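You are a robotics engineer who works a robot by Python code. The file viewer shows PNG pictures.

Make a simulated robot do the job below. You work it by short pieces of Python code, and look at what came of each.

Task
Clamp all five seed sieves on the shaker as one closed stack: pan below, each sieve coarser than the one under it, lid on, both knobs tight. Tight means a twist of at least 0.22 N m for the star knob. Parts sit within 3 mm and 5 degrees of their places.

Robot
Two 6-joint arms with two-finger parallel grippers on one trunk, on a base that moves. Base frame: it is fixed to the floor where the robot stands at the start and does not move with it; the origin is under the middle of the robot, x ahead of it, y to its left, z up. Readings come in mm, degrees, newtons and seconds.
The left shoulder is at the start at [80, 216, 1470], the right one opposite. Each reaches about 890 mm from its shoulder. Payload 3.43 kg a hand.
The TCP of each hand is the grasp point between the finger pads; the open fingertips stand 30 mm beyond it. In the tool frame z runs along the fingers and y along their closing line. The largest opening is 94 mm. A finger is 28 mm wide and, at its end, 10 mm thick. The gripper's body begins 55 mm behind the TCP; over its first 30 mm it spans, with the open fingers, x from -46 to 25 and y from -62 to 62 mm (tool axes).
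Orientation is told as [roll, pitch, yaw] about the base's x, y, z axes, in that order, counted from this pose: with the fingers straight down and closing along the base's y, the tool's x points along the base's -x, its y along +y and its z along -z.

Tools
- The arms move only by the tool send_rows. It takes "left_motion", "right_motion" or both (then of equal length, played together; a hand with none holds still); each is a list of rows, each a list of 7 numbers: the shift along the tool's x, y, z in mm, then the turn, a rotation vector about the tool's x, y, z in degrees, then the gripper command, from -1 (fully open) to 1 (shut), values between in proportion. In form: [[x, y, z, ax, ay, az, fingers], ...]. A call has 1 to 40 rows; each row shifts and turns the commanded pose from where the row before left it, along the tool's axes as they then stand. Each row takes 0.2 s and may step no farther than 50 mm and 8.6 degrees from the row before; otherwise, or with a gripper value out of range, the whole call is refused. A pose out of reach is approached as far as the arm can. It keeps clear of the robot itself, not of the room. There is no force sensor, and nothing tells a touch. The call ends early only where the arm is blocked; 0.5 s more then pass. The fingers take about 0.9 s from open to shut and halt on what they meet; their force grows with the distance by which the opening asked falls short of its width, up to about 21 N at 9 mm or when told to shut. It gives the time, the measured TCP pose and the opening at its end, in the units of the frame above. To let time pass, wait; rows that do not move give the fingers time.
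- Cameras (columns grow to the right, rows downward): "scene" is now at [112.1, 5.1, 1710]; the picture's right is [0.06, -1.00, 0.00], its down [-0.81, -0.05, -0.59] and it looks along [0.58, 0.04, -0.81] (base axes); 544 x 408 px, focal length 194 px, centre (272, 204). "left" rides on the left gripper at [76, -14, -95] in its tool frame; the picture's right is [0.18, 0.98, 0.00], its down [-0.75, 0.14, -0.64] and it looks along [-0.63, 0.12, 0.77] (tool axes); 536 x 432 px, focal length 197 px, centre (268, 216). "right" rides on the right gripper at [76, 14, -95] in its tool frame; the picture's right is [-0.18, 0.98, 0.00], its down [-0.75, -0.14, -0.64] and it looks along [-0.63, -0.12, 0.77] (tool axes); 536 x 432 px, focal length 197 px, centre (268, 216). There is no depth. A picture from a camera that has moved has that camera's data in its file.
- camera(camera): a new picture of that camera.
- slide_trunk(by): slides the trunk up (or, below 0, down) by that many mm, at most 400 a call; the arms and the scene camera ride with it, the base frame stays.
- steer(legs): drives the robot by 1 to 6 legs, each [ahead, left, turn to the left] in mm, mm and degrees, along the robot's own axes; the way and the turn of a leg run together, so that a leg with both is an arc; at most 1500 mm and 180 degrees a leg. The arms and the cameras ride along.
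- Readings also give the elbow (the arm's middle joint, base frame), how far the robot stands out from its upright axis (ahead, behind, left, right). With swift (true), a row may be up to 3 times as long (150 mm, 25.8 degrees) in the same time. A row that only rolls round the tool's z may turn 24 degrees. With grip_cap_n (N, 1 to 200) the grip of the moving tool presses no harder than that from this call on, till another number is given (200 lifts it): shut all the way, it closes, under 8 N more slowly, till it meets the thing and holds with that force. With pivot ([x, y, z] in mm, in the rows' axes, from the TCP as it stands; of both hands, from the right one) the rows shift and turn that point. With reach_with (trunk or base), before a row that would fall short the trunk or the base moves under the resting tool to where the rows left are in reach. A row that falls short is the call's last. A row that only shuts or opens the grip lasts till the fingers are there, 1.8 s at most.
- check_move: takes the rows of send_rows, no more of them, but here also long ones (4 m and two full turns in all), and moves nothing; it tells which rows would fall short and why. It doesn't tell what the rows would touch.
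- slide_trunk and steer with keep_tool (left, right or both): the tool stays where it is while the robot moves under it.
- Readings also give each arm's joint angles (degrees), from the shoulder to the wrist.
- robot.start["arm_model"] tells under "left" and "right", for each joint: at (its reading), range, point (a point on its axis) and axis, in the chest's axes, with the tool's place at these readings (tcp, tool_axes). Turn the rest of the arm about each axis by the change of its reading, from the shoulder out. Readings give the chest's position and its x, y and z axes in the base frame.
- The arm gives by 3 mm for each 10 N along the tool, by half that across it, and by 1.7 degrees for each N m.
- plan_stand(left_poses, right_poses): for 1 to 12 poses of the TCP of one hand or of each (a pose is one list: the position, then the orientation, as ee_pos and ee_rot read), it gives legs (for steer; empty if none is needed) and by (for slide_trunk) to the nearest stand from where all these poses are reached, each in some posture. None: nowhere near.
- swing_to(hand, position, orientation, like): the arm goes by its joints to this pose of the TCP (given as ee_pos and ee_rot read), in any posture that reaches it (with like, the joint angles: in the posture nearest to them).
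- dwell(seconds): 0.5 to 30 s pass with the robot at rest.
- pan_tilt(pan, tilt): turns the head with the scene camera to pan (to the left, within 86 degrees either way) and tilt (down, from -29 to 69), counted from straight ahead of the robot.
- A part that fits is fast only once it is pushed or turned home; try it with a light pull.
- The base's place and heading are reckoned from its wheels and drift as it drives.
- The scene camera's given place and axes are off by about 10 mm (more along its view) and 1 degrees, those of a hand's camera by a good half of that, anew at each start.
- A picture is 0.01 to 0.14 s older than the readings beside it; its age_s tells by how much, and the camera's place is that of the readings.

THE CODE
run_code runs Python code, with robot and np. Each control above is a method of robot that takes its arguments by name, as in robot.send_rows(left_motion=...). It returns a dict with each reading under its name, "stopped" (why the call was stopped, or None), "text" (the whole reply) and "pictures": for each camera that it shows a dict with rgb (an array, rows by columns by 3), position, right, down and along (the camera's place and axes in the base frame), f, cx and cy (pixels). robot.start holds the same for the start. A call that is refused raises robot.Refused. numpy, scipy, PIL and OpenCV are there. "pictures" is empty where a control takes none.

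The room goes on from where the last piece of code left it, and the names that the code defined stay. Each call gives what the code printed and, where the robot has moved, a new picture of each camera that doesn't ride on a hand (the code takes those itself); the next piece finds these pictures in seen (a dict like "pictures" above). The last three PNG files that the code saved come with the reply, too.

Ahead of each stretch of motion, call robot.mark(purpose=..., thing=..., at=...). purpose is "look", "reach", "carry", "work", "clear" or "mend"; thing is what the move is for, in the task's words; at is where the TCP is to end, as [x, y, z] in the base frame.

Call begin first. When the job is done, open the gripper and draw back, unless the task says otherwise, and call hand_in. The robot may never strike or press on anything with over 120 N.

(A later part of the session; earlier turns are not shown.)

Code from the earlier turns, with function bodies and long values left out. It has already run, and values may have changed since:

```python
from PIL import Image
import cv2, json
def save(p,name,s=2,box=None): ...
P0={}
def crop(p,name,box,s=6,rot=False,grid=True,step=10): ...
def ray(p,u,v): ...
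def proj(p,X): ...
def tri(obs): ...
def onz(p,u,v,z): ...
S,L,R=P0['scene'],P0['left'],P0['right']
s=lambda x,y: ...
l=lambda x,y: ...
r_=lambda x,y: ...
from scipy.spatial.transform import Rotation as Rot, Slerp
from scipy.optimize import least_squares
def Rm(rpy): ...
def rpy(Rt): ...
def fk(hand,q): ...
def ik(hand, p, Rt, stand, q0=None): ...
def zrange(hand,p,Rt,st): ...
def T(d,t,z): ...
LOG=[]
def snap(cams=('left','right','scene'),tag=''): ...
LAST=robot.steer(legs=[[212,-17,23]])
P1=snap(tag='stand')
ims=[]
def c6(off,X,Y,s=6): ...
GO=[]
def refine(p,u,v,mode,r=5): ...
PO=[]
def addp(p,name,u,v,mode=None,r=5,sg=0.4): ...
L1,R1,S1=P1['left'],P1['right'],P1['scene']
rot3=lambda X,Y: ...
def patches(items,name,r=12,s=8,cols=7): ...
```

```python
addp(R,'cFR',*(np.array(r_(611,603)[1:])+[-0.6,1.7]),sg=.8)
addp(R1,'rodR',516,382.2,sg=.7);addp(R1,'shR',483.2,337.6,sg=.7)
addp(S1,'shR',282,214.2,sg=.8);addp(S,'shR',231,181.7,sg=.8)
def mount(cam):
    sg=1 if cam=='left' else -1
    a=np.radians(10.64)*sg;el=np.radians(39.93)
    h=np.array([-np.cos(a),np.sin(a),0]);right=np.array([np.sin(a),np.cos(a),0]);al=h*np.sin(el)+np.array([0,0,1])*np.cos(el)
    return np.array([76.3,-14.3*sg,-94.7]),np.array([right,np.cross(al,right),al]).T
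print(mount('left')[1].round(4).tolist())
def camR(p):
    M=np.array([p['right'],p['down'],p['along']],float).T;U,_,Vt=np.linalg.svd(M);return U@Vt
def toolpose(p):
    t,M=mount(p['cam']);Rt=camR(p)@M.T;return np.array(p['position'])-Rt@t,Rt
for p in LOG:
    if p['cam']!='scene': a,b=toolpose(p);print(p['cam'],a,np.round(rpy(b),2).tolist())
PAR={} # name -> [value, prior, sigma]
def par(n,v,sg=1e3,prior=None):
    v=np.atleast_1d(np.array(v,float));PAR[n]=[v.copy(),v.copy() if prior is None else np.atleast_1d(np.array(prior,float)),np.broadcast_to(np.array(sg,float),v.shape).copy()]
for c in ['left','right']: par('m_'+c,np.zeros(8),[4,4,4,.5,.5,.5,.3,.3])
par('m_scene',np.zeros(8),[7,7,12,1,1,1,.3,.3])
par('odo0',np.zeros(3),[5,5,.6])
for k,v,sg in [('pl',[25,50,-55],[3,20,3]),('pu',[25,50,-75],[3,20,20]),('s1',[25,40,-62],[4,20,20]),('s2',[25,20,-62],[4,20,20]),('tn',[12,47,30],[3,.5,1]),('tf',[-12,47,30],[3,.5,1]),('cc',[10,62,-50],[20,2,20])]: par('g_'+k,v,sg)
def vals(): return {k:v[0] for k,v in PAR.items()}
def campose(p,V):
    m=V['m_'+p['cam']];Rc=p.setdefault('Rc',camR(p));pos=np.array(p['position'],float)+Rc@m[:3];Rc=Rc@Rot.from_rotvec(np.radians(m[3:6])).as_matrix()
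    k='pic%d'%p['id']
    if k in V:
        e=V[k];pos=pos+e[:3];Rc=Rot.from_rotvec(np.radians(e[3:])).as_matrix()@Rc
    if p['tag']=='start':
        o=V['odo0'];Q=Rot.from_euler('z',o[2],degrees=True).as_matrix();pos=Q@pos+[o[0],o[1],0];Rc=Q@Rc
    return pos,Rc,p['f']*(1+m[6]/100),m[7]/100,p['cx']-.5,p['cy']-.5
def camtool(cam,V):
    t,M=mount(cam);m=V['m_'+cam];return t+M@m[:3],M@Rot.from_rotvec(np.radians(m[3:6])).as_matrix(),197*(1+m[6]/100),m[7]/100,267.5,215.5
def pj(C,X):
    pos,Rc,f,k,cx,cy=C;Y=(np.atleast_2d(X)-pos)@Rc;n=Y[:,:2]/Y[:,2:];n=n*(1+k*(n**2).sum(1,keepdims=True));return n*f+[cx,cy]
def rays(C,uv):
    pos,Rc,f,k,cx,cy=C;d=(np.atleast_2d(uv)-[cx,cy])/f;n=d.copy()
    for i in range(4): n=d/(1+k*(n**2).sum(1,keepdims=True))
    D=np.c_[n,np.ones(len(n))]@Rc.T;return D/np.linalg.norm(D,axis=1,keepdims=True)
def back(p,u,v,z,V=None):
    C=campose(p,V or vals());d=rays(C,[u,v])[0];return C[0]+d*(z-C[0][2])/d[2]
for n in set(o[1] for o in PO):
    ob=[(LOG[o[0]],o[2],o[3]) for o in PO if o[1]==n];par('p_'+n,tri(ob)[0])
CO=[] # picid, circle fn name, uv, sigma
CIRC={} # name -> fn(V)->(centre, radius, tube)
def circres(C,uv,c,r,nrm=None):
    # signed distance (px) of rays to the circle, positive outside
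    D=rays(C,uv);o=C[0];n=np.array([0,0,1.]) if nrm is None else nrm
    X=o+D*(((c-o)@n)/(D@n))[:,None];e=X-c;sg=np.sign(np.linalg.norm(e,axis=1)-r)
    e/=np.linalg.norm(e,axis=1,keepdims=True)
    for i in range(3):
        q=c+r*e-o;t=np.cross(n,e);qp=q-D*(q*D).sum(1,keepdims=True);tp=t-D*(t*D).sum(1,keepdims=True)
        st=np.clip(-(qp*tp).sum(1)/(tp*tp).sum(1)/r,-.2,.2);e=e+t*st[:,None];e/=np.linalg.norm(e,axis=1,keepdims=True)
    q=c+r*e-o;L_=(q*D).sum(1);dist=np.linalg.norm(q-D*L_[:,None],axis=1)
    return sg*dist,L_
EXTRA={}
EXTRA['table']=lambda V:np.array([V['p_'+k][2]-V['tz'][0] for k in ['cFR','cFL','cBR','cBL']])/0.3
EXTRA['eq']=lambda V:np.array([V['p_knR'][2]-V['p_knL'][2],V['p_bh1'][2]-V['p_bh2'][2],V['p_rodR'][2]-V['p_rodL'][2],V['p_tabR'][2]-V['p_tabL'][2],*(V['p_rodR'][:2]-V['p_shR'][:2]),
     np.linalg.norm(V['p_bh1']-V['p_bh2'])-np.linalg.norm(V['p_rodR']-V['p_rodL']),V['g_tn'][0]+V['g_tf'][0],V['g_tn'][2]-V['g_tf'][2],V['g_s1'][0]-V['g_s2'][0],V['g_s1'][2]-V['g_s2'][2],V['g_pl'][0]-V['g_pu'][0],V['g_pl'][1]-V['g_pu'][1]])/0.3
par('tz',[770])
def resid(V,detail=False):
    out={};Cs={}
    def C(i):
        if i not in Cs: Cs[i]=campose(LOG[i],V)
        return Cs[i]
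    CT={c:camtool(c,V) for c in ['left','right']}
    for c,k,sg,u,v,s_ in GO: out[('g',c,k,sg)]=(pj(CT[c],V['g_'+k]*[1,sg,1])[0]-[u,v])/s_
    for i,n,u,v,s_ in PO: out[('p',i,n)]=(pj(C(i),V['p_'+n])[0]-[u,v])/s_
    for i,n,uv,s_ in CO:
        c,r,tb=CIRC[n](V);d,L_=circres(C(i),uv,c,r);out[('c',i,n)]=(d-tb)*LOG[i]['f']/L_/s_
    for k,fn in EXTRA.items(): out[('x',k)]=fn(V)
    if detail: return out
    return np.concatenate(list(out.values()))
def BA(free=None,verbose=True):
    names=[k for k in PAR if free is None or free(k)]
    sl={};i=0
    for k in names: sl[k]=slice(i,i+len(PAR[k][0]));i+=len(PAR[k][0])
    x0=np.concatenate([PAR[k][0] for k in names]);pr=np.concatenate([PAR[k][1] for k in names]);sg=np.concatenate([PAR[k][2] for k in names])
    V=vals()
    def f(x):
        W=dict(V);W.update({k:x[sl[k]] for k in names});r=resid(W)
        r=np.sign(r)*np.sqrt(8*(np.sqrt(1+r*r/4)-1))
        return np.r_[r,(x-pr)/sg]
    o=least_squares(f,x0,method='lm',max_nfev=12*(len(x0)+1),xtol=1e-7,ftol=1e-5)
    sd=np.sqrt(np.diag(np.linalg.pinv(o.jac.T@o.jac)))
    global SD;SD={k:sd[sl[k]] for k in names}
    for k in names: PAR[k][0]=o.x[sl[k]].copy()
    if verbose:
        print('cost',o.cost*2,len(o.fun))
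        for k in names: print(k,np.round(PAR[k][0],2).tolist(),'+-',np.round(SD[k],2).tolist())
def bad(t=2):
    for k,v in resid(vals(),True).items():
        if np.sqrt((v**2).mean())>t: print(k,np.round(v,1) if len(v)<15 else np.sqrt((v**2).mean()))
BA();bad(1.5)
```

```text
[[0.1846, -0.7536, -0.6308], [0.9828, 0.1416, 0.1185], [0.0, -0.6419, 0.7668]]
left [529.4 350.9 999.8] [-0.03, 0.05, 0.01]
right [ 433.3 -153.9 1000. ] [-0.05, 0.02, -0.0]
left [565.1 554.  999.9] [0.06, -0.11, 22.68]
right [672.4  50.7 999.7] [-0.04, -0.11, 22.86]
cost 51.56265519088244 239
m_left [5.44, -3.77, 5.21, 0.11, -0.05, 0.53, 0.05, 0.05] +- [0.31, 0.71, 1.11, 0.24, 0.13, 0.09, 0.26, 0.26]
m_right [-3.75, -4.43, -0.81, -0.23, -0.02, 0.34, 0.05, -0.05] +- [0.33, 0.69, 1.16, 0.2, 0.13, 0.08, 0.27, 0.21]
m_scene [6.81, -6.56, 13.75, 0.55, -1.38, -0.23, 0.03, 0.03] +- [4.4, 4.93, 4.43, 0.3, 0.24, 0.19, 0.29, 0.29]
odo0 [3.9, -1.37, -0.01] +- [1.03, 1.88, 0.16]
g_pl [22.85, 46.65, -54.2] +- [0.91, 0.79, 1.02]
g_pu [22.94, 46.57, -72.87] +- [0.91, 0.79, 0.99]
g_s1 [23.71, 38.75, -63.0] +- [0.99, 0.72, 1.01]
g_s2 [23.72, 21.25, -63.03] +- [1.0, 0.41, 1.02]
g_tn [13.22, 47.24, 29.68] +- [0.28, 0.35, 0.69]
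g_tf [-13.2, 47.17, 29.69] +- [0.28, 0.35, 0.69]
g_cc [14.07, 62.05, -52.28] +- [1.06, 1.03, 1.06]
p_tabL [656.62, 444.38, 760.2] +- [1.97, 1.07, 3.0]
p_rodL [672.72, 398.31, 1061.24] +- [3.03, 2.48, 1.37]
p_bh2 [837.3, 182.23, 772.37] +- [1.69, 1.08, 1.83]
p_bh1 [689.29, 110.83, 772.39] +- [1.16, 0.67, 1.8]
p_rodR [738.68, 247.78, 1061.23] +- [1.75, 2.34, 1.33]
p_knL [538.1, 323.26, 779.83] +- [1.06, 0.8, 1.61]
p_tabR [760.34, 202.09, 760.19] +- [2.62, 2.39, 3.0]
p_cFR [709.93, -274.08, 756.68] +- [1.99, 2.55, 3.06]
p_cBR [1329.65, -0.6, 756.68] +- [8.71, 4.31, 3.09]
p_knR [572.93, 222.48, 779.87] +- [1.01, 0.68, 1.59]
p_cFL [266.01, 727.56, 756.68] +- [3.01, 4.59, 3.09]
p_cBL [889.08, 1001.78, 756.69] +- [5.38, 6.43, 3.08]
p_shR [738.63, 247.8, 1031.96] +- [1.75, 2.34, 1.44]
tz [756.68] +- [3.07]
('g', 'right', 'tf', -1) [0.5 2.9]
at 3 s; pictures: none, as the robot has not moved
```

```python
from scipy.ndimage import map_coordinates, gaussian_filter1d
def gmask(p):
    m=np.zeros(p['rgb'].shape[:2],np.uint8)
    if p['cam']=='scene': return m
    C=camtool(p['cam'],vals());w=p['w']/2
    for sg in (1,-1):
        for box in [((-14.5,14.5),(w-.3,w+11),(-50,30.5)),((-14.5,14.5),(w,w+17),(-55,3))]:
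            P=np.array([[x,y*sg,z] for x in box[0] for y in box[1] for z in box[2]]);cv2.fillConvexPoly(m,cv2.convexHull(np.round(pj(C,P)).astype(np.int32)),1)
    P=np.array([[x,y,z] for x in (-20,23.5) for y in (-48,48) for z in (-54,-90)]);cv2.fillConvexPoly(m,cv2.convexHull(np.round(pj(C,P)).astype(np.int32)),1)
    return cv2.dilate(m,np.ones((3,3),np.uint8))
def feat(p,kind):
    im=p['rgb'].astype(float)
    if kind=='yel': return np.clip((im[...,0]-im[...,2])/(im.sum(2)/3+25)*100,-5,60)
    if kind=='lum': return im.mean(2)
    if kind=='dark': return -im.mean(2)
    if kind=='blue': return np.clip((im[...,2]-im[...,1])/(im.sum(2)/3+25)*100,-5,60)
def edges(p,c,r,tube,side,kind,part='all',search=3,thr=15,n=90,C=None,nrm=None,marg=.15,usemask=True):
    # side +1: feature lies inside the curve, -1: outside
    C=C or campose(p,vals());a=np.linspace(0,2*np.pi,n,endpoint=False);e=np.c_[np.cos(a),np.sin(a),0*a];t=np.c_[-np.sin(a),np.cos(a),0*a]
    if nrm is not None:
        Q=Rot.align_vectors([nrm],[[0,0,1]])[0].as_matrix();e=e@Q.T;t=t@Q.T
    X=c+r*e;v=C[0]-X;dist=np.linalg.norm(v,axis=1);fac=(v*e).sum(1)/dist
    ok=((X-C[0])@C[1][:,2]>20)
    if part=='far': ok&=fac<-marg
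    if part=='near': ok&=fac>marg
    nn=np.cross(t,v);nn/=np.linalg.norm(nn,axis=1,keepdims=True);nn*=np.sign((nn*e).sum(1))[:,None]
    X=X+tube*nn;U=pj(C,X);Tn=pj(C,X+t*.1)-U;N=np.c_[Tn[:,1],-Tn[:,0]];N/=np.linalg.norm(N,axis=1,keepdims=True);N*=np.sign((N*(pj(C,X+nn*.1)-U)).sum(1))[:,None]
    F=feat(p,kind);M=gmask(p) if usemask else np.zeros(F.shape);ss=np.arange(-search-2,search+2.01,.25);out=[]
    H,W=F.shape
    for i in np.where(ok)[0]:
        q=U[i]+ss[:,None]*N[i]*side
        if q[:,0].min()<1 or q[:,1].min()<1 or q[:,0].max()>W-2 or q[:,1].max()>H-2: continue
        tv=np.array([-N[i,1],N[i,0]])
        pr=np.mean([map_coordinates(F,[(q+k*tv)[:,1],(q+k*tv)[:,0]],order=1) for k in (-.7,0,.7)],0)
        g=-gaussian_filter1d(pr,2.5,order=1);j=np.argmax(g[8:-8])+8
        if j<=8 or j>=len(g)-9: continue
        if pr[j-6]-pr[j+6]<thr: continue
        if M[np.round(q[j-6:j+7,1]).astype(int),np.round(q[j-6:j+7,0]).astype(int)].any(): continue
        dj=.5*(g[j-1]-g[j+1])/(g[j-1]-2*g[j]+g[j+1]);out.append(U[i]+(ss[j]+.25*dj)*N[i]*side)
    return np.array(out).reshape(-1,2)
V=vals()
for n,p,uv in [('pan',R1,rot3(915,500)),('s05',R1,rot3(1212,420)),('s025',R1,rot3(884,220)),('s2',R1,rot3(762,105)),('s1',L1,rot3(592,352)),('s4',L1,rot3(793,201))]:
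    X=back(p,*uv,790);par('c_'+n,X[:2]);print(n,X)
print([np.linalg.norm(back(R1,*rot3(807,500),790)-back(R1,*rot3(1024,500),790))])
X=back(L,*l(580,575)[1:],835);print(X);par('ring',X)
par('rim',[49,1.5,790,49,765],[5,.3,20,5,20]);par('panz',[0,0],5);par('ringr',[55,46],10)
def mk(n):
    dz=(lambda V:V['panz']) if n=='pan' else (lambda V:np.zeros(2))
    CIRC[n+'_to']=lambda V:(np.r_[V['c_'+n],V['rim'][2]+dz(V)[0]],V['rim'][0],V['rim'][1])
    CIRC[n+'_ti']=lambda V:(np.r_[V['c_'+n],V['rim'][2]+dz(V)[0]],V['rim'][0],-V['rim'][1])
    CIRC[n+'_bo']=lambda V:(np.r_[V['c_'+n],V['rim'][4]+dz(V)[1]],V['rim'][3],V['rim'][1])
SV=['pan','s025','s05','s1','s2','s4']
for n in SV: mk(n)
CIRC['ring_o']=lambda V:(V['ring'],V['ringr'][0],0)
CIRC['ring_i']=lambda V:(V['ring'],V['ringr'][1],0)
def addc(p,n,search=3,sg=.7,**kw):
    c,r,tb=CIRC[n](vals());suf=n.split('_')[1]
    a=dict(to=(1,'yel','far'),ti=(-1,'yel','near'),bo=(1,'yel','near'),o=(1,'lum','all'),i=(-1,'lum','near'))[suf]
    uv=edges(p,c,r,tb,*a,search=search,**kw)
    CO[:]=[o for o in CO if not(o[0]==p['id'] and o[1]==n)]
    if len(uv)>4: CO.append((p['id'],n,uv,sg))
def draw(p,name,box=None,s=3,extra=(),names=None,rot=False):
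    box=box or (0,0,536,300);x0,y0,x1,y1=box
    im=cv2.resize(p['rgb'][y0:y1,x0:x1],None,fx=s,fy=s,interpolation=cv2.INTER_CUBIC);V=vals();C=campose(p,V)
    a=np.linspace(0,2*np.pi,100);tp=lambda U:((U-[x0,y0]+.5)*s-.5)
    for c,r in [CIRC[n](V)[:2] for n in (names if names is not None else [o[1] for o in CO if o[0]==p['id']])]+list(extra):
        for q in tp(pj(C,c+r*np.c_[np.cos(a),np.sin(a),0*a])): cv2.circle(im,(int(round(q[0])),int(round(q[1]))),1,(0,255,255),-1)
    for o in CO:
        if o[0]==p['id']:
            for q in tp(o[2]): cv2.circle(im,(int(round(q[0])),int(round(q[1]))),1,(255,0,0),-1)
    Image.fromarray(im[::-1,::-1] if rot else im).save(name)
VIS={0:['pan','s1','s4'],1:['s05'],3:['s1','s4'],4:['pan','s05','s025','s2']}
for sr in (6,3,2):
    for i,ns in VIS.items():
        for n in ns:
            for suf in ['to','ti','bo']:
                if not(n=='pan' and suf=='ti'): addc(LOG[i],n+'_'+suf,sr)
    for i in (0,3,4):
        for n in ['ring_o','ring_i']: addc(LOG[i],n,sr,thr=50)
    BA(lambda k:k[:2] in('c_',) or k in('rim','panz','ring','ringr'),verbose=False)
for i in (0,1,3,4): par('pic%d'%i,np.zeros(6),[.4,.4,.4,.08,.08,.08])
BA();bad(1.3)
draw(R1,'a.png');draw(L1,'b.png');draw(L,'c.png')
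```

```text
pan [697.7  -3.2 790. ]
s05 [ 772.4 -156.   790. ]
s025 [883.7  34.8 790. ]
s2 [996.1 152.3 790. ]
s1 [576.9 715.2 790. ]
s4 [741.5 685.1 790. ]
[np.float64(107.05825392966887)]
[706.6 322.  835. ]
cost 313.05301283759746 1450
m_left [5.25, -3.96, 5.24, 0.03, 0.05, 0.38, 0.06, -0.15] +- [0.25, 0.57, 1.1, 0.15, 0.1, 0.07, 0.23, 0.14]
m_right [-3.75, -4.62, -0.91, -0.3, -0.02, 0.42, -0.03, 0.08] +- [0.29, 0.57, 1.15, 0.13, 0.11, 0.07, 0.24, 0.17]
m_scene [7.48, -5.68, 13.47, 0.64, -1.42, -0.14, 0.01, -0.01] +- [4.34, 4.83, 4.37, 0.28, 0.23, 0.19, 0.29, 0.29]
odo0 [1.41, 2.27, -0.26] +- [0.93, 1.28, 0.1]
g_pl [23.05, 46.62, -54.25] +- [0.86, 0.77, 1.01]
g_pu [23.17, 46.53, -72.91] +- [0.86, 0.77, 0.98]
g_s1 [23.77, 38.82, -62.96] +- [0.92, 0.69, 1.0]
g_s2 [23.77, 21.3, -62.97] +- [0.93, 0.39, 1.0]
g_tn [13.24, 47.26, 29.68] +- [0.28, 0.35, 0.69]
g_tf [-13.22, 47.19, 29.69] +- [0.28, 0.35, 0.69]
g_cc [14.4, 61.86, -52.46] +- [1.03, 1.02, 1.05]
p_tabL [656.59, 444.74, 761.32] +- [1.89, 1.1, 2.96]
p_rodL [673.28, 398.81, 1061.21] +- [3.03, 2.48, 1.33]
p_bh2 [836.83, 182.7, 772.73] +- [1.68, 1.16, 1.59]
p_bh1 [688.78, 111.4, 772.75] +- [1.13, 0.74, 1.56]
p_rodR [738.87, 248.11, 1061.2] +- [1.76, 2.34, 1.29]
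p_knL [538.16, 324.28, 779.88] +- [0.91, 0.78, 1.46]
p_tabR [759.41, 201.82, 761.31] +- [2.58, 2.31, 2.96]
p_cFR [709.87, -274.72, 754.0] +- [1.92, 2.48, 2.96]
p_cBR [1332.82, -1.84, 754.01] +- [8.5, 4.29, 2.99]
p_knR [572.73, 223.39, 779.94] +- [0.89, 0.69, 1.45]
p_cFL [267.02, 732.41, 754.01] +- [2.91, 4.48, 2.99]
p_cBL [893.95, 1008.5, 754.02] +- [4.83, 6.02, 2.99]
p_shR [738.8, 248.14, 1031.99] +- [1.76, 2.34, 1.41]
tz [754.01] +- [2.97]
c_pan [702.32, -0.51] +- [1.1, 0.7]
c_s05 [773.72, -152.14] +- [1.29, 1.1]
c_s025 [884.54, 35.84] +- [1.53, 0.89]
c_s2 [999.33, 154.68] +- [1.99, 1.13]
c_s1 [578.11, 716.9] +- [1.1, 1.21]
c_s4 [742.23, 686.5] +- [1.47, 1.26]
ring [707.97, 324.67, 842.36] +- [0.98, 0.62, 1.3]
rim [50.33, 2.75, 792.53, 50.69, 763.84] +- [0.2, 0.19, 1.51, 0.4, 1.62]
panz [3.1, 3.5] +- [0.95, 1.35]
ringr [58.47, 49.52] +- [0.2, 0.24]
pic0 [0.17, 0.03, 0.01, -0.05, -0.09, 0.02] +- [0.38, 0.38, 0.35, 0.06, 0.07, 0.07]
pic1 [-0.03, -0.08, 0.02, -0.01, -0.0, -0.04] +- [0.39, 0.39, 0.38, 0.07, 0.07, 0.07]
pic3 [0.04, -0.04, 0.15, -0.08, 0.02, 0.07] +- [0.38, 0.38, 0.35, 0.07, 0.07, 0.07]
pic4 [-0.22, 0.05, -0.17, 0.07, 0.07, 0.0] +- [0.38, 0.39, 0.35, 0.06, 0.07, 0.07]
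('g', 'left', 'cc', 1) [-0.1  2.4]
('g', 'right', 'tf', -1) [0.5 3.1]
at 3 s; pictures: a.png, b.png, c.png
```

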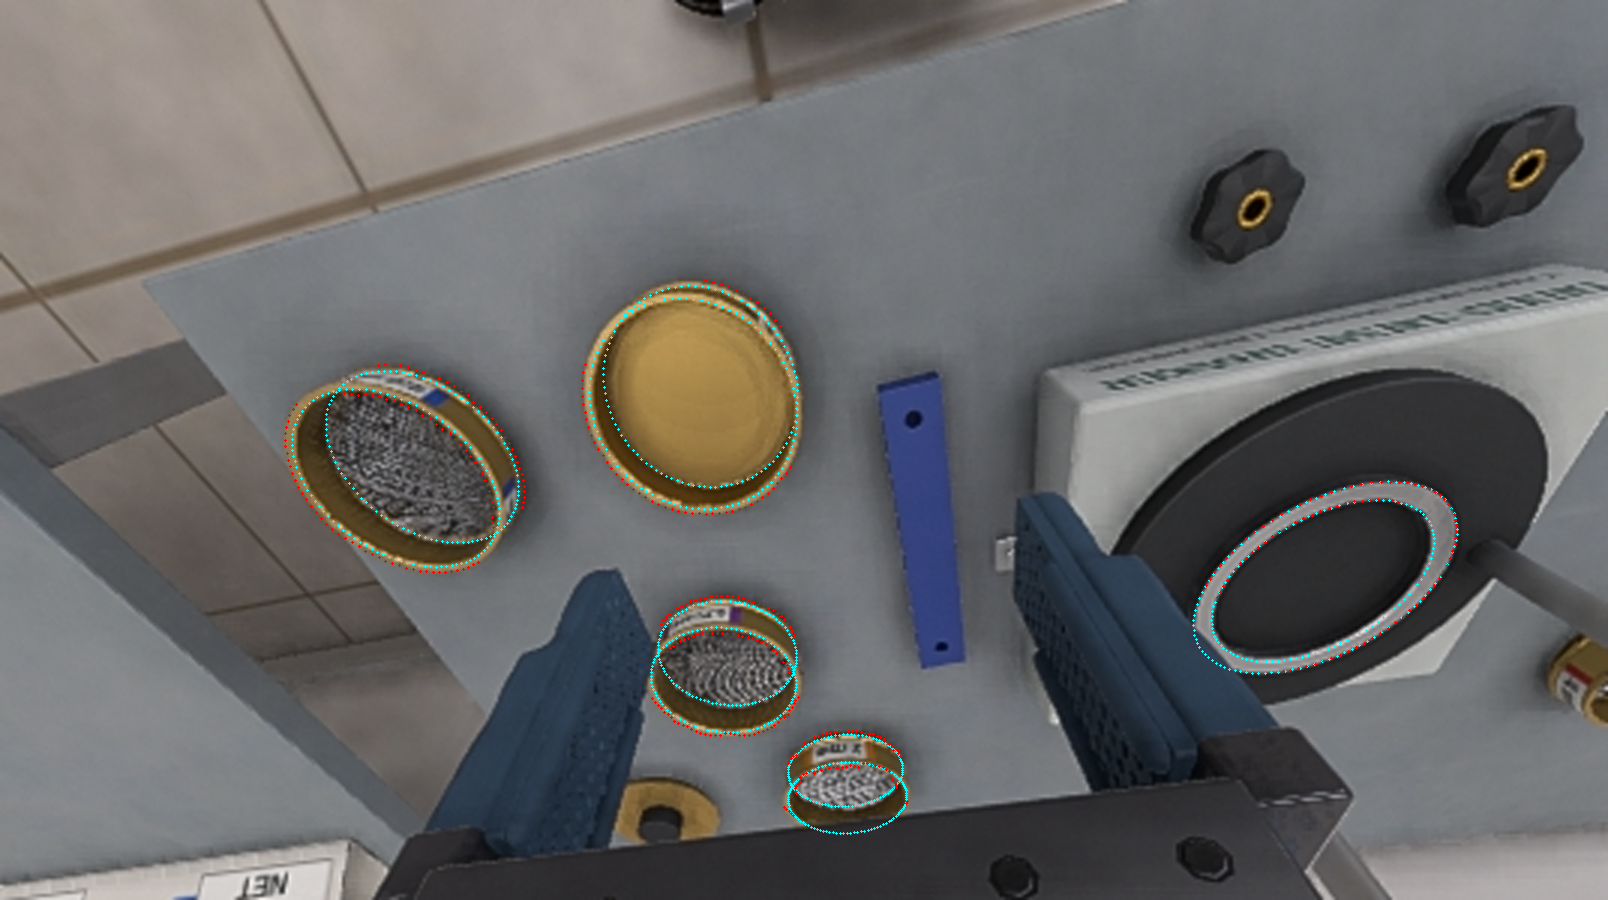

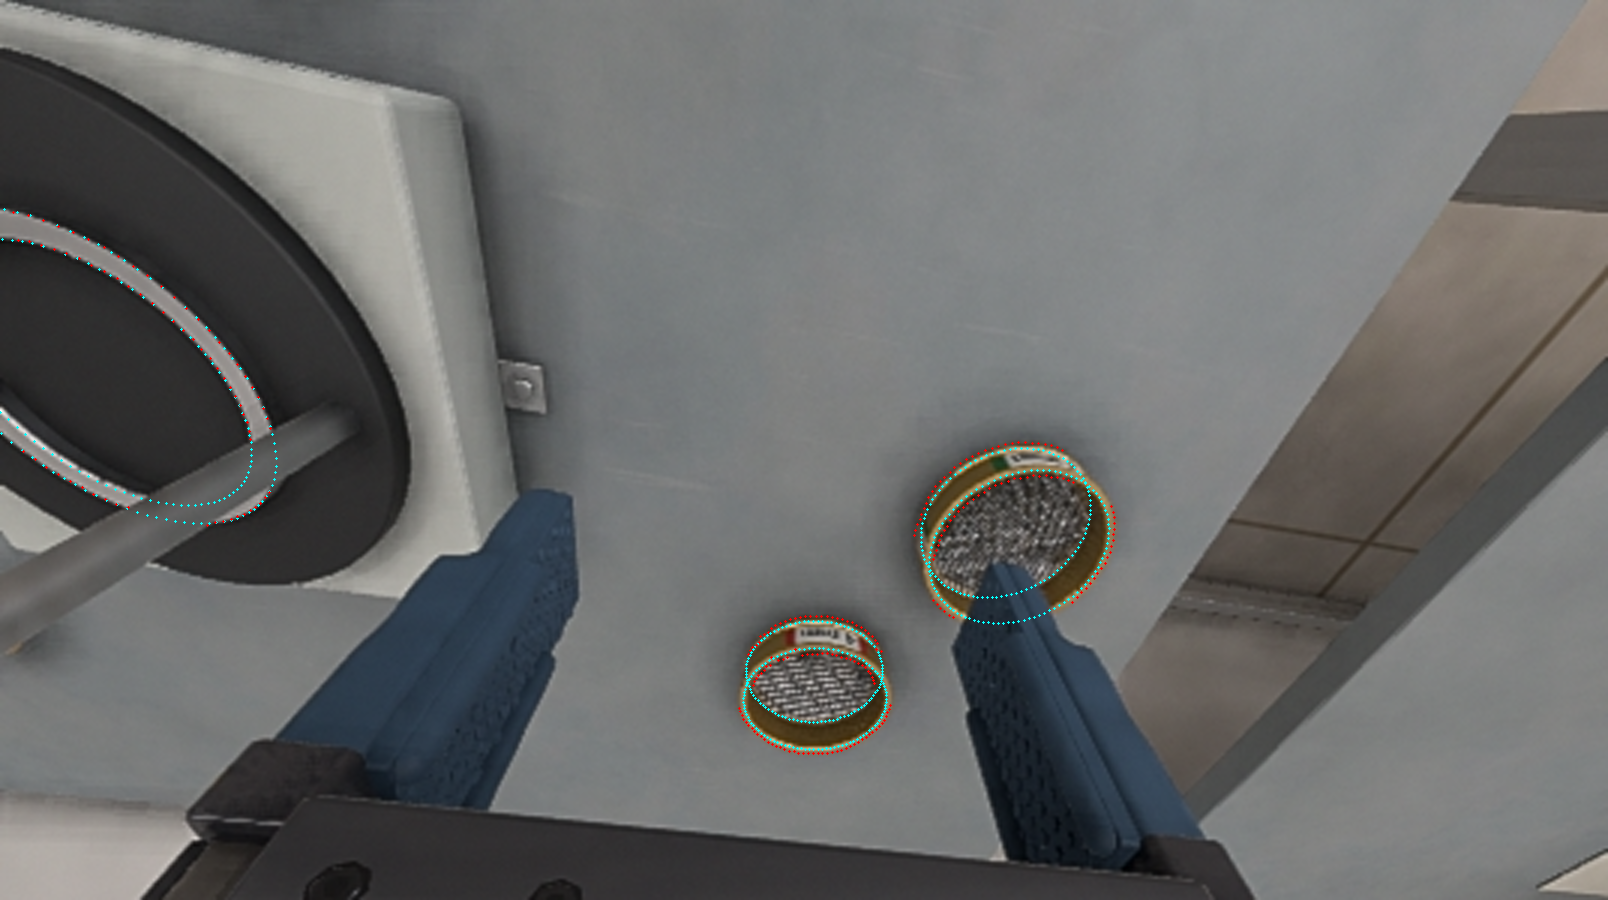

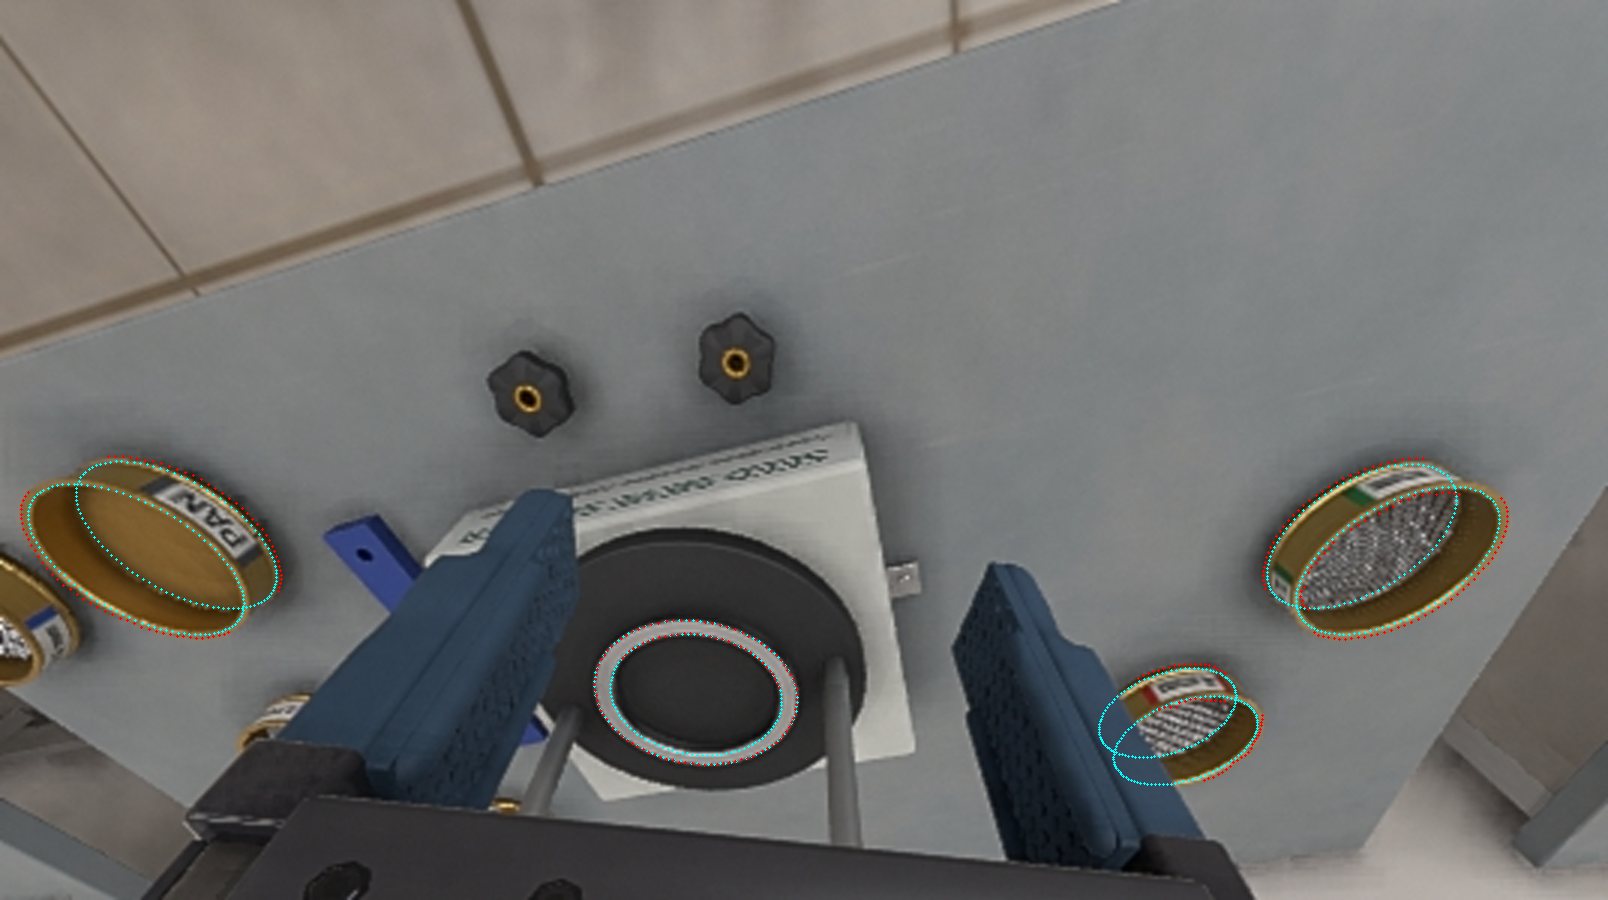

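```python
CMD={};GRIP={'left':94.,'right':94.}
for h,p in (('left',L1),('right',R1)):
    a,b=toolpose(p);CMD[h]=((a+p['tcp'])/2,Rot.from_matrix([b,p['R']]).mean().as_matrix())
def Y(yaw): return Rm([0,0,yaw])
def gcmd(w): return float(np.clip(1-2*w/94,-1,1))
def plan(h,wps,v=42,w=7.5,rnd=25,ease=2.5,n=None,vend=None):
    # wps: (pos,R,opening); rounded polyline, eased speed
    P=[CMD[h][0]];Rs=[CMD[h][1]];G=[GRIP[h]]
    for p,R_,g in wps: P.append(np.array(p,float) if p is not None else P[-1]);Rs.append(Rs[-1] if R_ is None else R_);G.append(G[-1] if g is None else g)
    P=np.array(P);rv=np.array([Rot.from_matrix(R_@Rs[0].T).as_rotvec(degrees=True) for R_ in Rs])
    Z=np.c_[P,rv*v/w,G];seg=np.maximum(np.linalg.norm(np.diff(Z[:,:6],axis=0),axis=1),1e-3);s_=np.r_[0,np.cumsum(seg)]
    N=max(int(s_[-1]*2),60);u=np.linspace(0,s_[-1],N);D=np.stack([np.interp(u,s_,Z[:,k]) for k in range(7)],1)
    if rnd and len(wps)>1:
        sg=rnd/2/(u[1]-u[0]);m=min(int(4*sg)+1,N-1);E=np.vstack([2*D[0]-D[m:0:-1],D,2*D[-1]-D[-2:-m-2:-1]]);D2=gaussian_filter1d(E,min(sg,m/4),axis=0)[m:-m];D=D2
    ds=np.maximum(np.linalg.norm(np.diff(D[:,:3],axis=0),axis=1),np.linalg.norm(np.diff(D[:,3:6],axis=0),axis=1))+1e-9;c=np.r_[0,np.cumsum(ds)]
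    def prof(n):
        k=np.arange(n)+.5;return np.minimum(1,np.minimum(k/ease,(n-k)/(vend or ease)))
    if n is None:
        n=1
        while prof(n).sum()*v<c[-1]: n+=1
    t=np.cumsum(prof(n));t=t/t[-1]*c[-1];Q=np.stack([np.interp(t,c,D[:,k]) for k in range(7)],1);Q[-1]=Z[-1]
    return [(q[:3],Rot.from_rotvec(q[3:6]*w/v,degrees=True).as_matrix()@Rs[0],q[6]) for q in Q]
def torows(h,poses):
    p,R_=CMD[h];rows=[]
    for q,Q,g in poses:
        rows.append([*map(float,R_.T@(q-p)),*map(float,Rot.from_matrix(R_.T@Q).as_rotvec(degrees=True)),gcmd(g)]);p,R_=q,Q
    return rows
def report(r,hs):
    print('t',r['time_s'],'stopped',r['stopped'],'chest',r['chest position'])
    for h in hs:
        print(h,'cmd',CMD[h][0],np.round(rpy(CMD[h][1]),1),'dpos',np.array(r[h+'_ee_pos'])-CMD[h][0],'drot',np.round(Rot.from_matrix(Rm(r[h+'_ee_rot'])@CMD[h][1].T).as_rotvec(degrees=True),2).tolist(),'w',r[h+'_width'],'q',r[h+'_joint angles'])
def run(check=False,**kw):
    global LAST
    pl={h:list(kw.pop(h)) for h in ('left','right') if h in kw};n=max(len(v) for v in pl.values())
    for h in pl: pl[h]+= [pl[h][-1]]*(n-len(pl[h]))
    a={h+'_motion':torows(h,pl[h]) for h in pl}
    if check: print(n,robot.check_move(**a)['text']);return
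    LAST=robot.send_rows(**a,**kw)
    for h in pl: CMD[h]=(pl[h][-1][0].copy(),pl[h][-1][1].copy());GRIP[h]=pl[h][-1][2]
    report(LAST,pl);return LAST
def hold(h,g,n=1,at=None):
    at=at or CMD[h];return [(at[0],at[1],g)]*n
YR=Y(-45)
def grip_pt(c,Rt,sg=1,r=50.3): return np.r_[c[:2],0]-sg*r*Rt[:,1]
G=grip_pt(vals()['c_pan'],YR)+[0,0,803];print(G)
pl=plan('right',[(G+[0,0,90],YR,36),(G+[0,0,48],YR,30)])
run(right=pl,check=True)
robot.mark(purpose='reach',thing='pan',at=G.tolist())
r=run(right=pl);print(r['text'],r['pictures'].keys())
P2=snap(('right',),'pan_above');R2=P2['right'];print(toolpose(R2)[0],np.round(rpy(toolpose(R2)[1]),2).tolist())
draw(R2,'a.png',names=['pan_to','pan_bo','s05_to','s025_to'],rot=True)
```

```text
[666.8 -36.1 803. ]
13 every row is in reach
t 6.3 stopped None chest [214.6, 26.5, 1468.7]
right cmd [666.8 -36.1 851. ] [  0.   0. -45.] dpos [-1.8  1.6  1.2] drot [-0.07, -0.07, 0.1] w 30.1 q [2.8, -6.0, 0.0, 93.9, -0.1, -87.9, 64.9]
time_s: 6.3
left_ee_pos: [565.2, 554.6, 1000.2]
left_ee_rot: [0.0, -0.1, 22.7]
left_width: 94.1
left_joint angles: [16.7, 19.7, 0.0, 88.6, 0.0, -108.2, -16.7]
left_elbow: [325.5, 355.9, 1139.7]
right_ee_pos: [665.0, -34.5, 852.2]
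right_ee_rot: [0.0, -0.1, -44.9]
right_width: 30.1
right_joint angles: [2.8, -6.0, 0.0, 93.9, -0.1, -87.9, 64.9]
right_elbow: [368.8, -141.5, 1104.8]
right joints allow a turn about the tool's z of: [100.0, -230.0]
trunk travel left (down, up): [-801.0, 39.0]
robot x, y, heading: [209.8, 24.5, 22.6]
stands out: [578.0, 402.0, 413.0, 351.0]
chest position: [214.6, 26.5, 1468.7]
chest axes: [[0.9223, 0.3865, -0.0003], [-0.3865, 0.9223, 0.0], [0.0003, 0.0001, 1.0]]
head pan, tilt: [3.5, 54.1] dict_keys([])
[665.  -34.3 851.8] [-0.12, -0.14, -44.85]
at 6 s; pictures: scene, a.png
```

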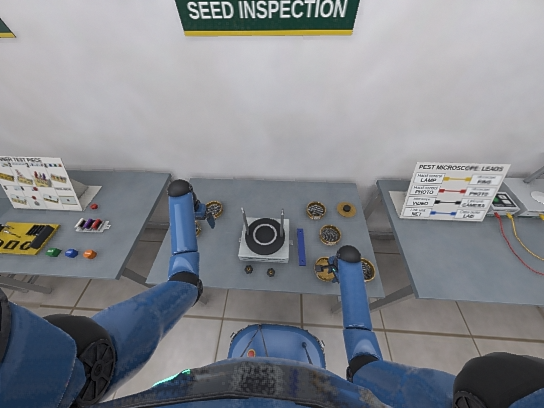

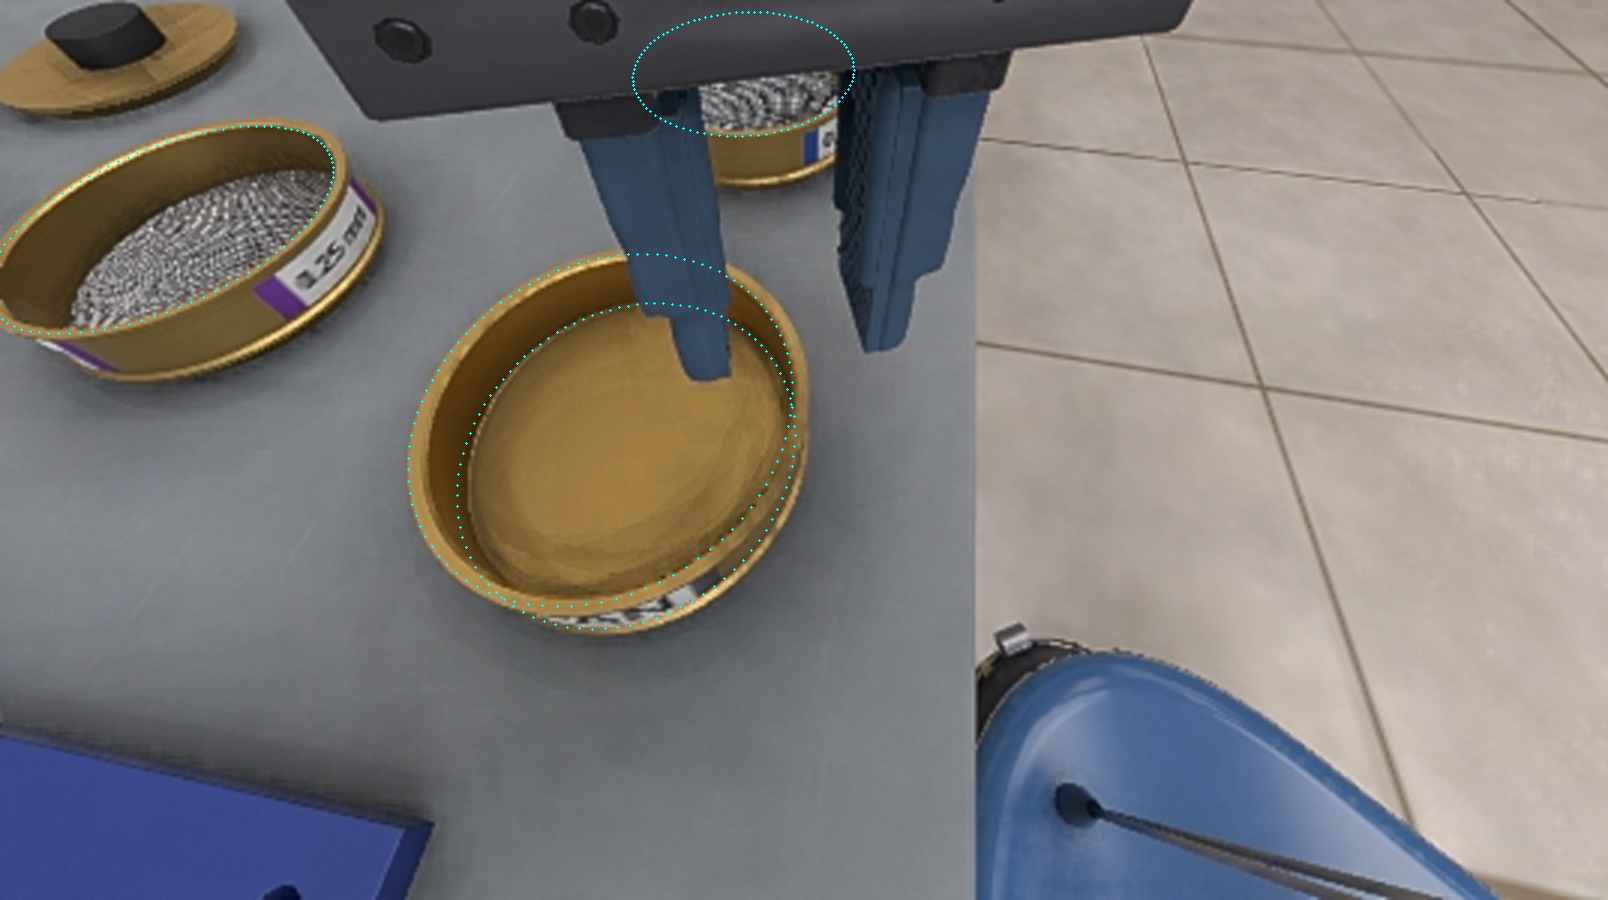

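```python
def newpic(p): par('pic%d'%p['id'],np.zeros(6),[.6,.6,.6,.1,.1,.1])
for i in (0,1,3,4): PAR['pic%d'%i][2][:]=[.6,.6,.6,.1,.1,.1]
newpic(R2)
GO[:]=[o for o in GO if not (o[0]=='right' and o[1]=='tf' and o[2]==-1)]
PAR['panz'][2][:]=0.01;PAR['panz'][0][:]=0
for sr in (5,2):
    for n in ['pan_to','pan_bo','s025_to','s025_ti','s025_bo','s05_bo','s05_ti']: addc(R2,n,sr)
    BA(lambda k:k[:2] in('c_','pi') or k in('rim','m_right'),verbose=False)
BA();bad(1.3)
draw(R2,'a.png',rot=True)
crop(R2,'b.png',(400,160,536,280),10,rot=True)
```

```text
cost 406.4904935052556 1637
m_left [5.24, -4.02, 4.36, 0.04, 0.07, 0.46, 0.13, 0.0] +- [0.26, 0.56, 1.0, 0.14, 0.1, 0.07, 0.22, 0.14]
m_right [-3.45, -4.62, -1.67, -0.21, -0.18, 0.47, -0.07, -0.04] +- [0.3, 0.55, 1.04, 0.11, 0.12, 0.07, 0.23, 0.15]
m_scene [6.79, -5.7, 11.56, 0.61, -1.36, -0.05, -0.0, -0.02] +- [4.35, 4.83, 4.33, 0.28, 0.23, 0.19, 0.29, 0.29]
odo0 [0.77, 1.72, -0.25] +- [1.01, 1.38, 0.1]
g_pl [22.96, 47.16, -54.38] +- [0.88, 0.75, 0.99]
g_pu [23.06, 47.08, -73.25] +- [0.87, 0.75, 0.93]
g_s1 [23.56, 39.36, -63.14] +- [0.93, 0.67, 0.97]
g_s2 [23.54, 21.6, -63.15] +- [0.94, 0.38, 0.97]
g_tn [13.53, 47.46, 29.73] +- [0.27, 0.32, 0.69]
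g_tf [-13.46, 47.37, 29.74] +- [0.28, 0.33, 0.69]
g_cc [14.49, 62.32, -52.7] +- [1.05, 1.0, 1.03]
p_tabL [655.78, 444.74, 761.32] +- [1.86, 1.11, 2.94]
p_rodL [672.85, 398.83, 1061.39] +- [3.04, 2.46, 1.27]
p_bh2 [836.55, 181.99, 771.79] +- [1.51, 1.1, 1.51]
p_bh1 [688.07, 110.95, 771.82] +- [0.92, 0.67, 1.48]
p_rodR [738.18, 247.72, 1061.38] +- [1.75, 2.33, 1.23]
p_knL [537.08, 324.35, 779.62] +- [0.79, 0.77, 1.39]
p_tabR [758.42, 200.78, 761.31] +- [2.5, 2.29, 2.94]
p_cFR [707.55, -275.82, 755.14] +- [1.69, 2.45, 2.82]
p_cBR [1330.63, -3.72, 755.15] +- [8.37, 4.26, 2.85]
p_knR [571.69, 223.24, 779.66] +- [0.74, 0.66, 1.38]
p_cFL [266.2, 732.84, 755.15] +- [2.92, 4.49, 2.85]
p_cBL [893.6, 1007.49, 755.16] +- [4.82, 6.0, 2.85]
p_shR [738.11, 247.74, 1032.08] +- [1.76, 2.33, 1.37]
tz [755.15] +- [2.84]
c_pan [702.14, -1.91] +- [0.74, 0.59]
c_s05 [772.03, -153.4] +- [0.97, 1.01]
c_s025 [883.15, 34.66] +- [1.18, 0.76]
c_s2 [997.55, 153.06] +- [1.6, 0.98]
c_s1 [577.66, 717.12] +- [1.12, 1.23]
c_s4 [741.64, 686.38] +- [1.4, 1.26]
ring [707.33, 324.4, 842.0] +- [0.91, 0.58, 1.25]
rim [50.65, 3.21, 792.02, 51.0, 766.17] +- [0.18, 0.17, 1.31, 0.33, 1.33]
panz [0.0, -0.0] +- [0.01, 0.01]
ringr [58.51, 49.55] +- [0.21, 0.25]
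pic0 [0.38, 0.02, -0.15, 0.01, -0.07, 0.01] +- [0.55, 0.56, 0.48, 0.07, 0.08, 0.09]
pic1 [-0.11, -0.13, 0.12, -0.03, -0.04, -0.01] +- [0.56, 0.56, 0.53, 0.08, 0.08, 0.08]
pic3 [-0.14, -0.11, 0.32, -0.05, 0.04, 0.06] +- [0.53, 0.56, 0.47, 0.08, 0.08, 0.08]
pic4 [-0.62, -0.14, -0.41, 0.07, 0.05, 0.01] +- [0.47, 0.51, 0.44, 0.07, 0.08, 0.07]
pic6 [0.39, 0.28, 0.11, 0.05, 0.01, -0.03] +- [0.49, 0.52, 0.47, 0.09, 0.08, 0.08]
('g', 'left', 'cc', 1) [0.2 2. ]
at 6 s; pictures: a.png, b.png
```

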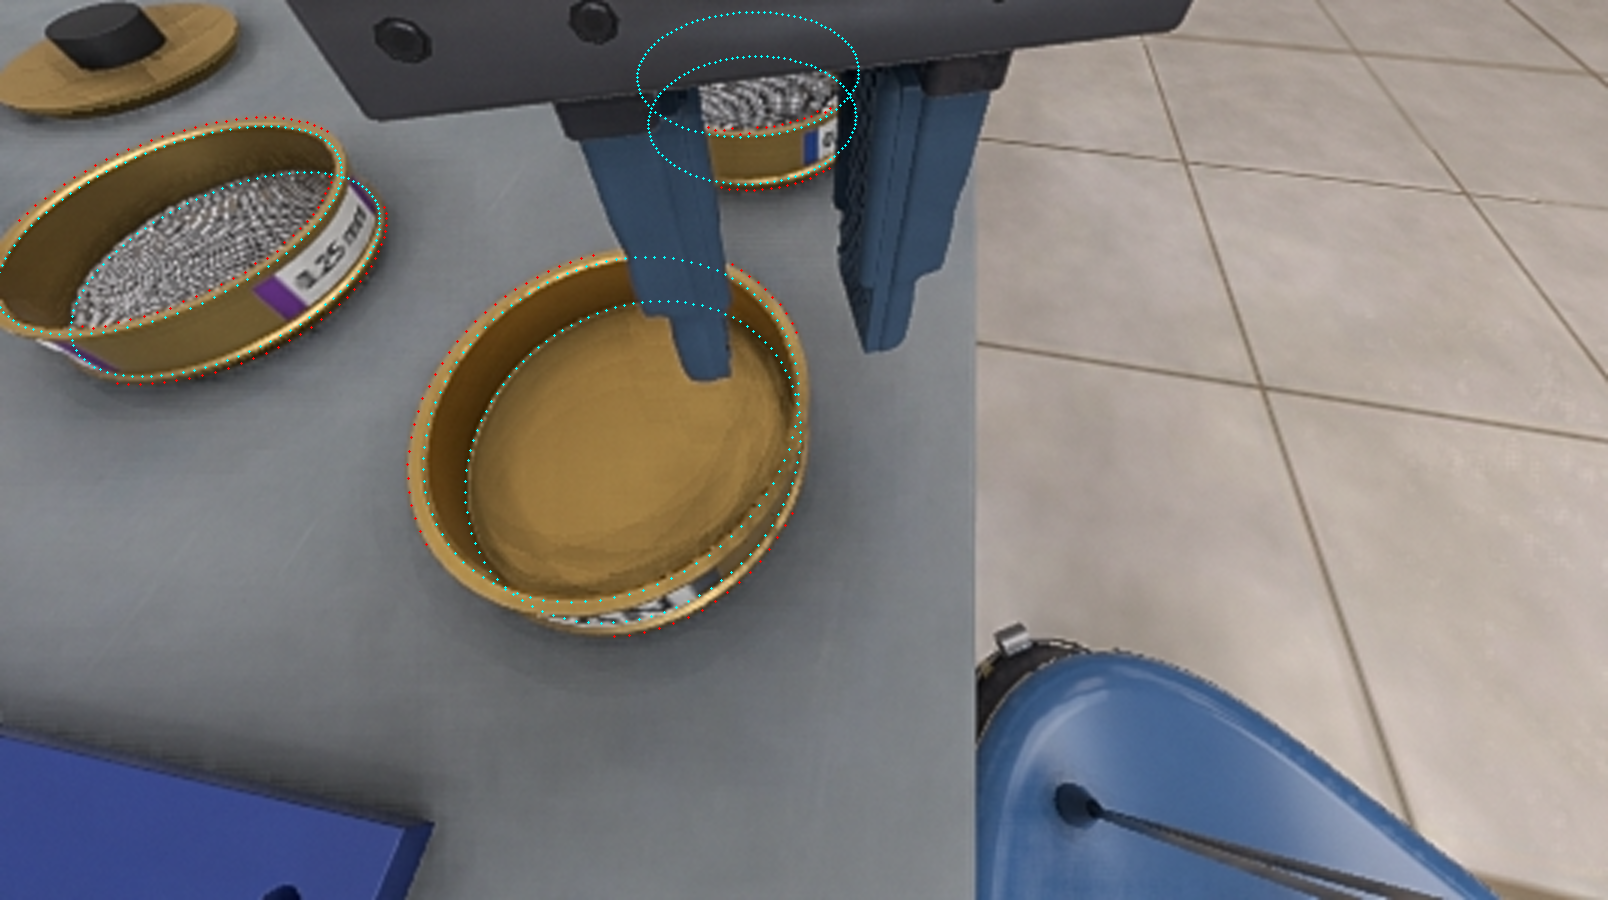

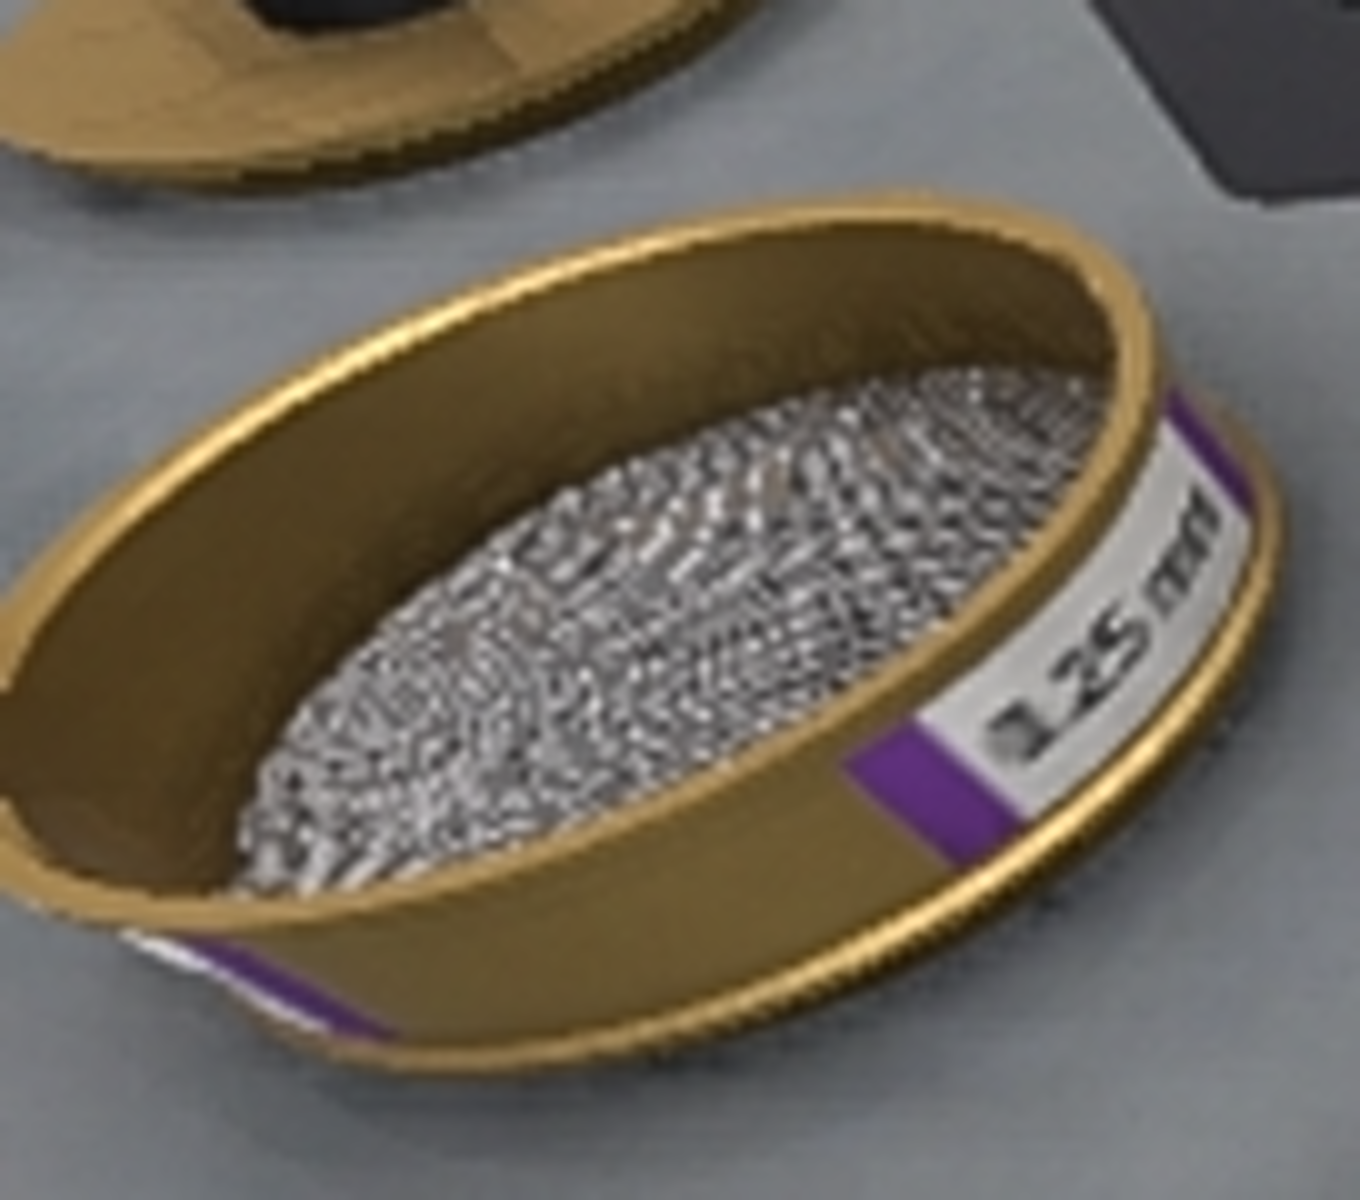

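```python
OFF={'right':np.array([-1.2,1.2,1.0]),'left':np.zeros(3)}
G=grip_pt(vals()['c_pan'],YR,r=50.5)+[0,0,803]-OFF['right']
robot.mark(purpose='reach',thing='pan',at=G.tolist())
pl=plan('right',[(G,YR,24)],v=25)
r=run(right=pl+[(G,YR,0)]*2)
Pg=snap(('right',),'pan_grip')['right'];print(toolpose(Pg)[0],np.round(rpy(toolpose(Pg)[1]),2).tolist())
draw(Pg,'a.png',names=['pan_to','pan_bo'],rot=True)
```

```text
t 8.3 stopped None chest [214.4, 26.4, 1468.7]
right cmd [667.6 -38.8 802. ] [  0.   0. -45.] dpos [0.2 1.8 0. ] drot [-0.07, -0.07, 0.1] w 5.2 q [3.4, -3.8, 0.0, 82.5, -0.1, -78.7, 64.2]
[667.9 -38.5 801.9] [-0.06, -0.17, -44.82]
at 8 s; pictures: scene, a.png
```

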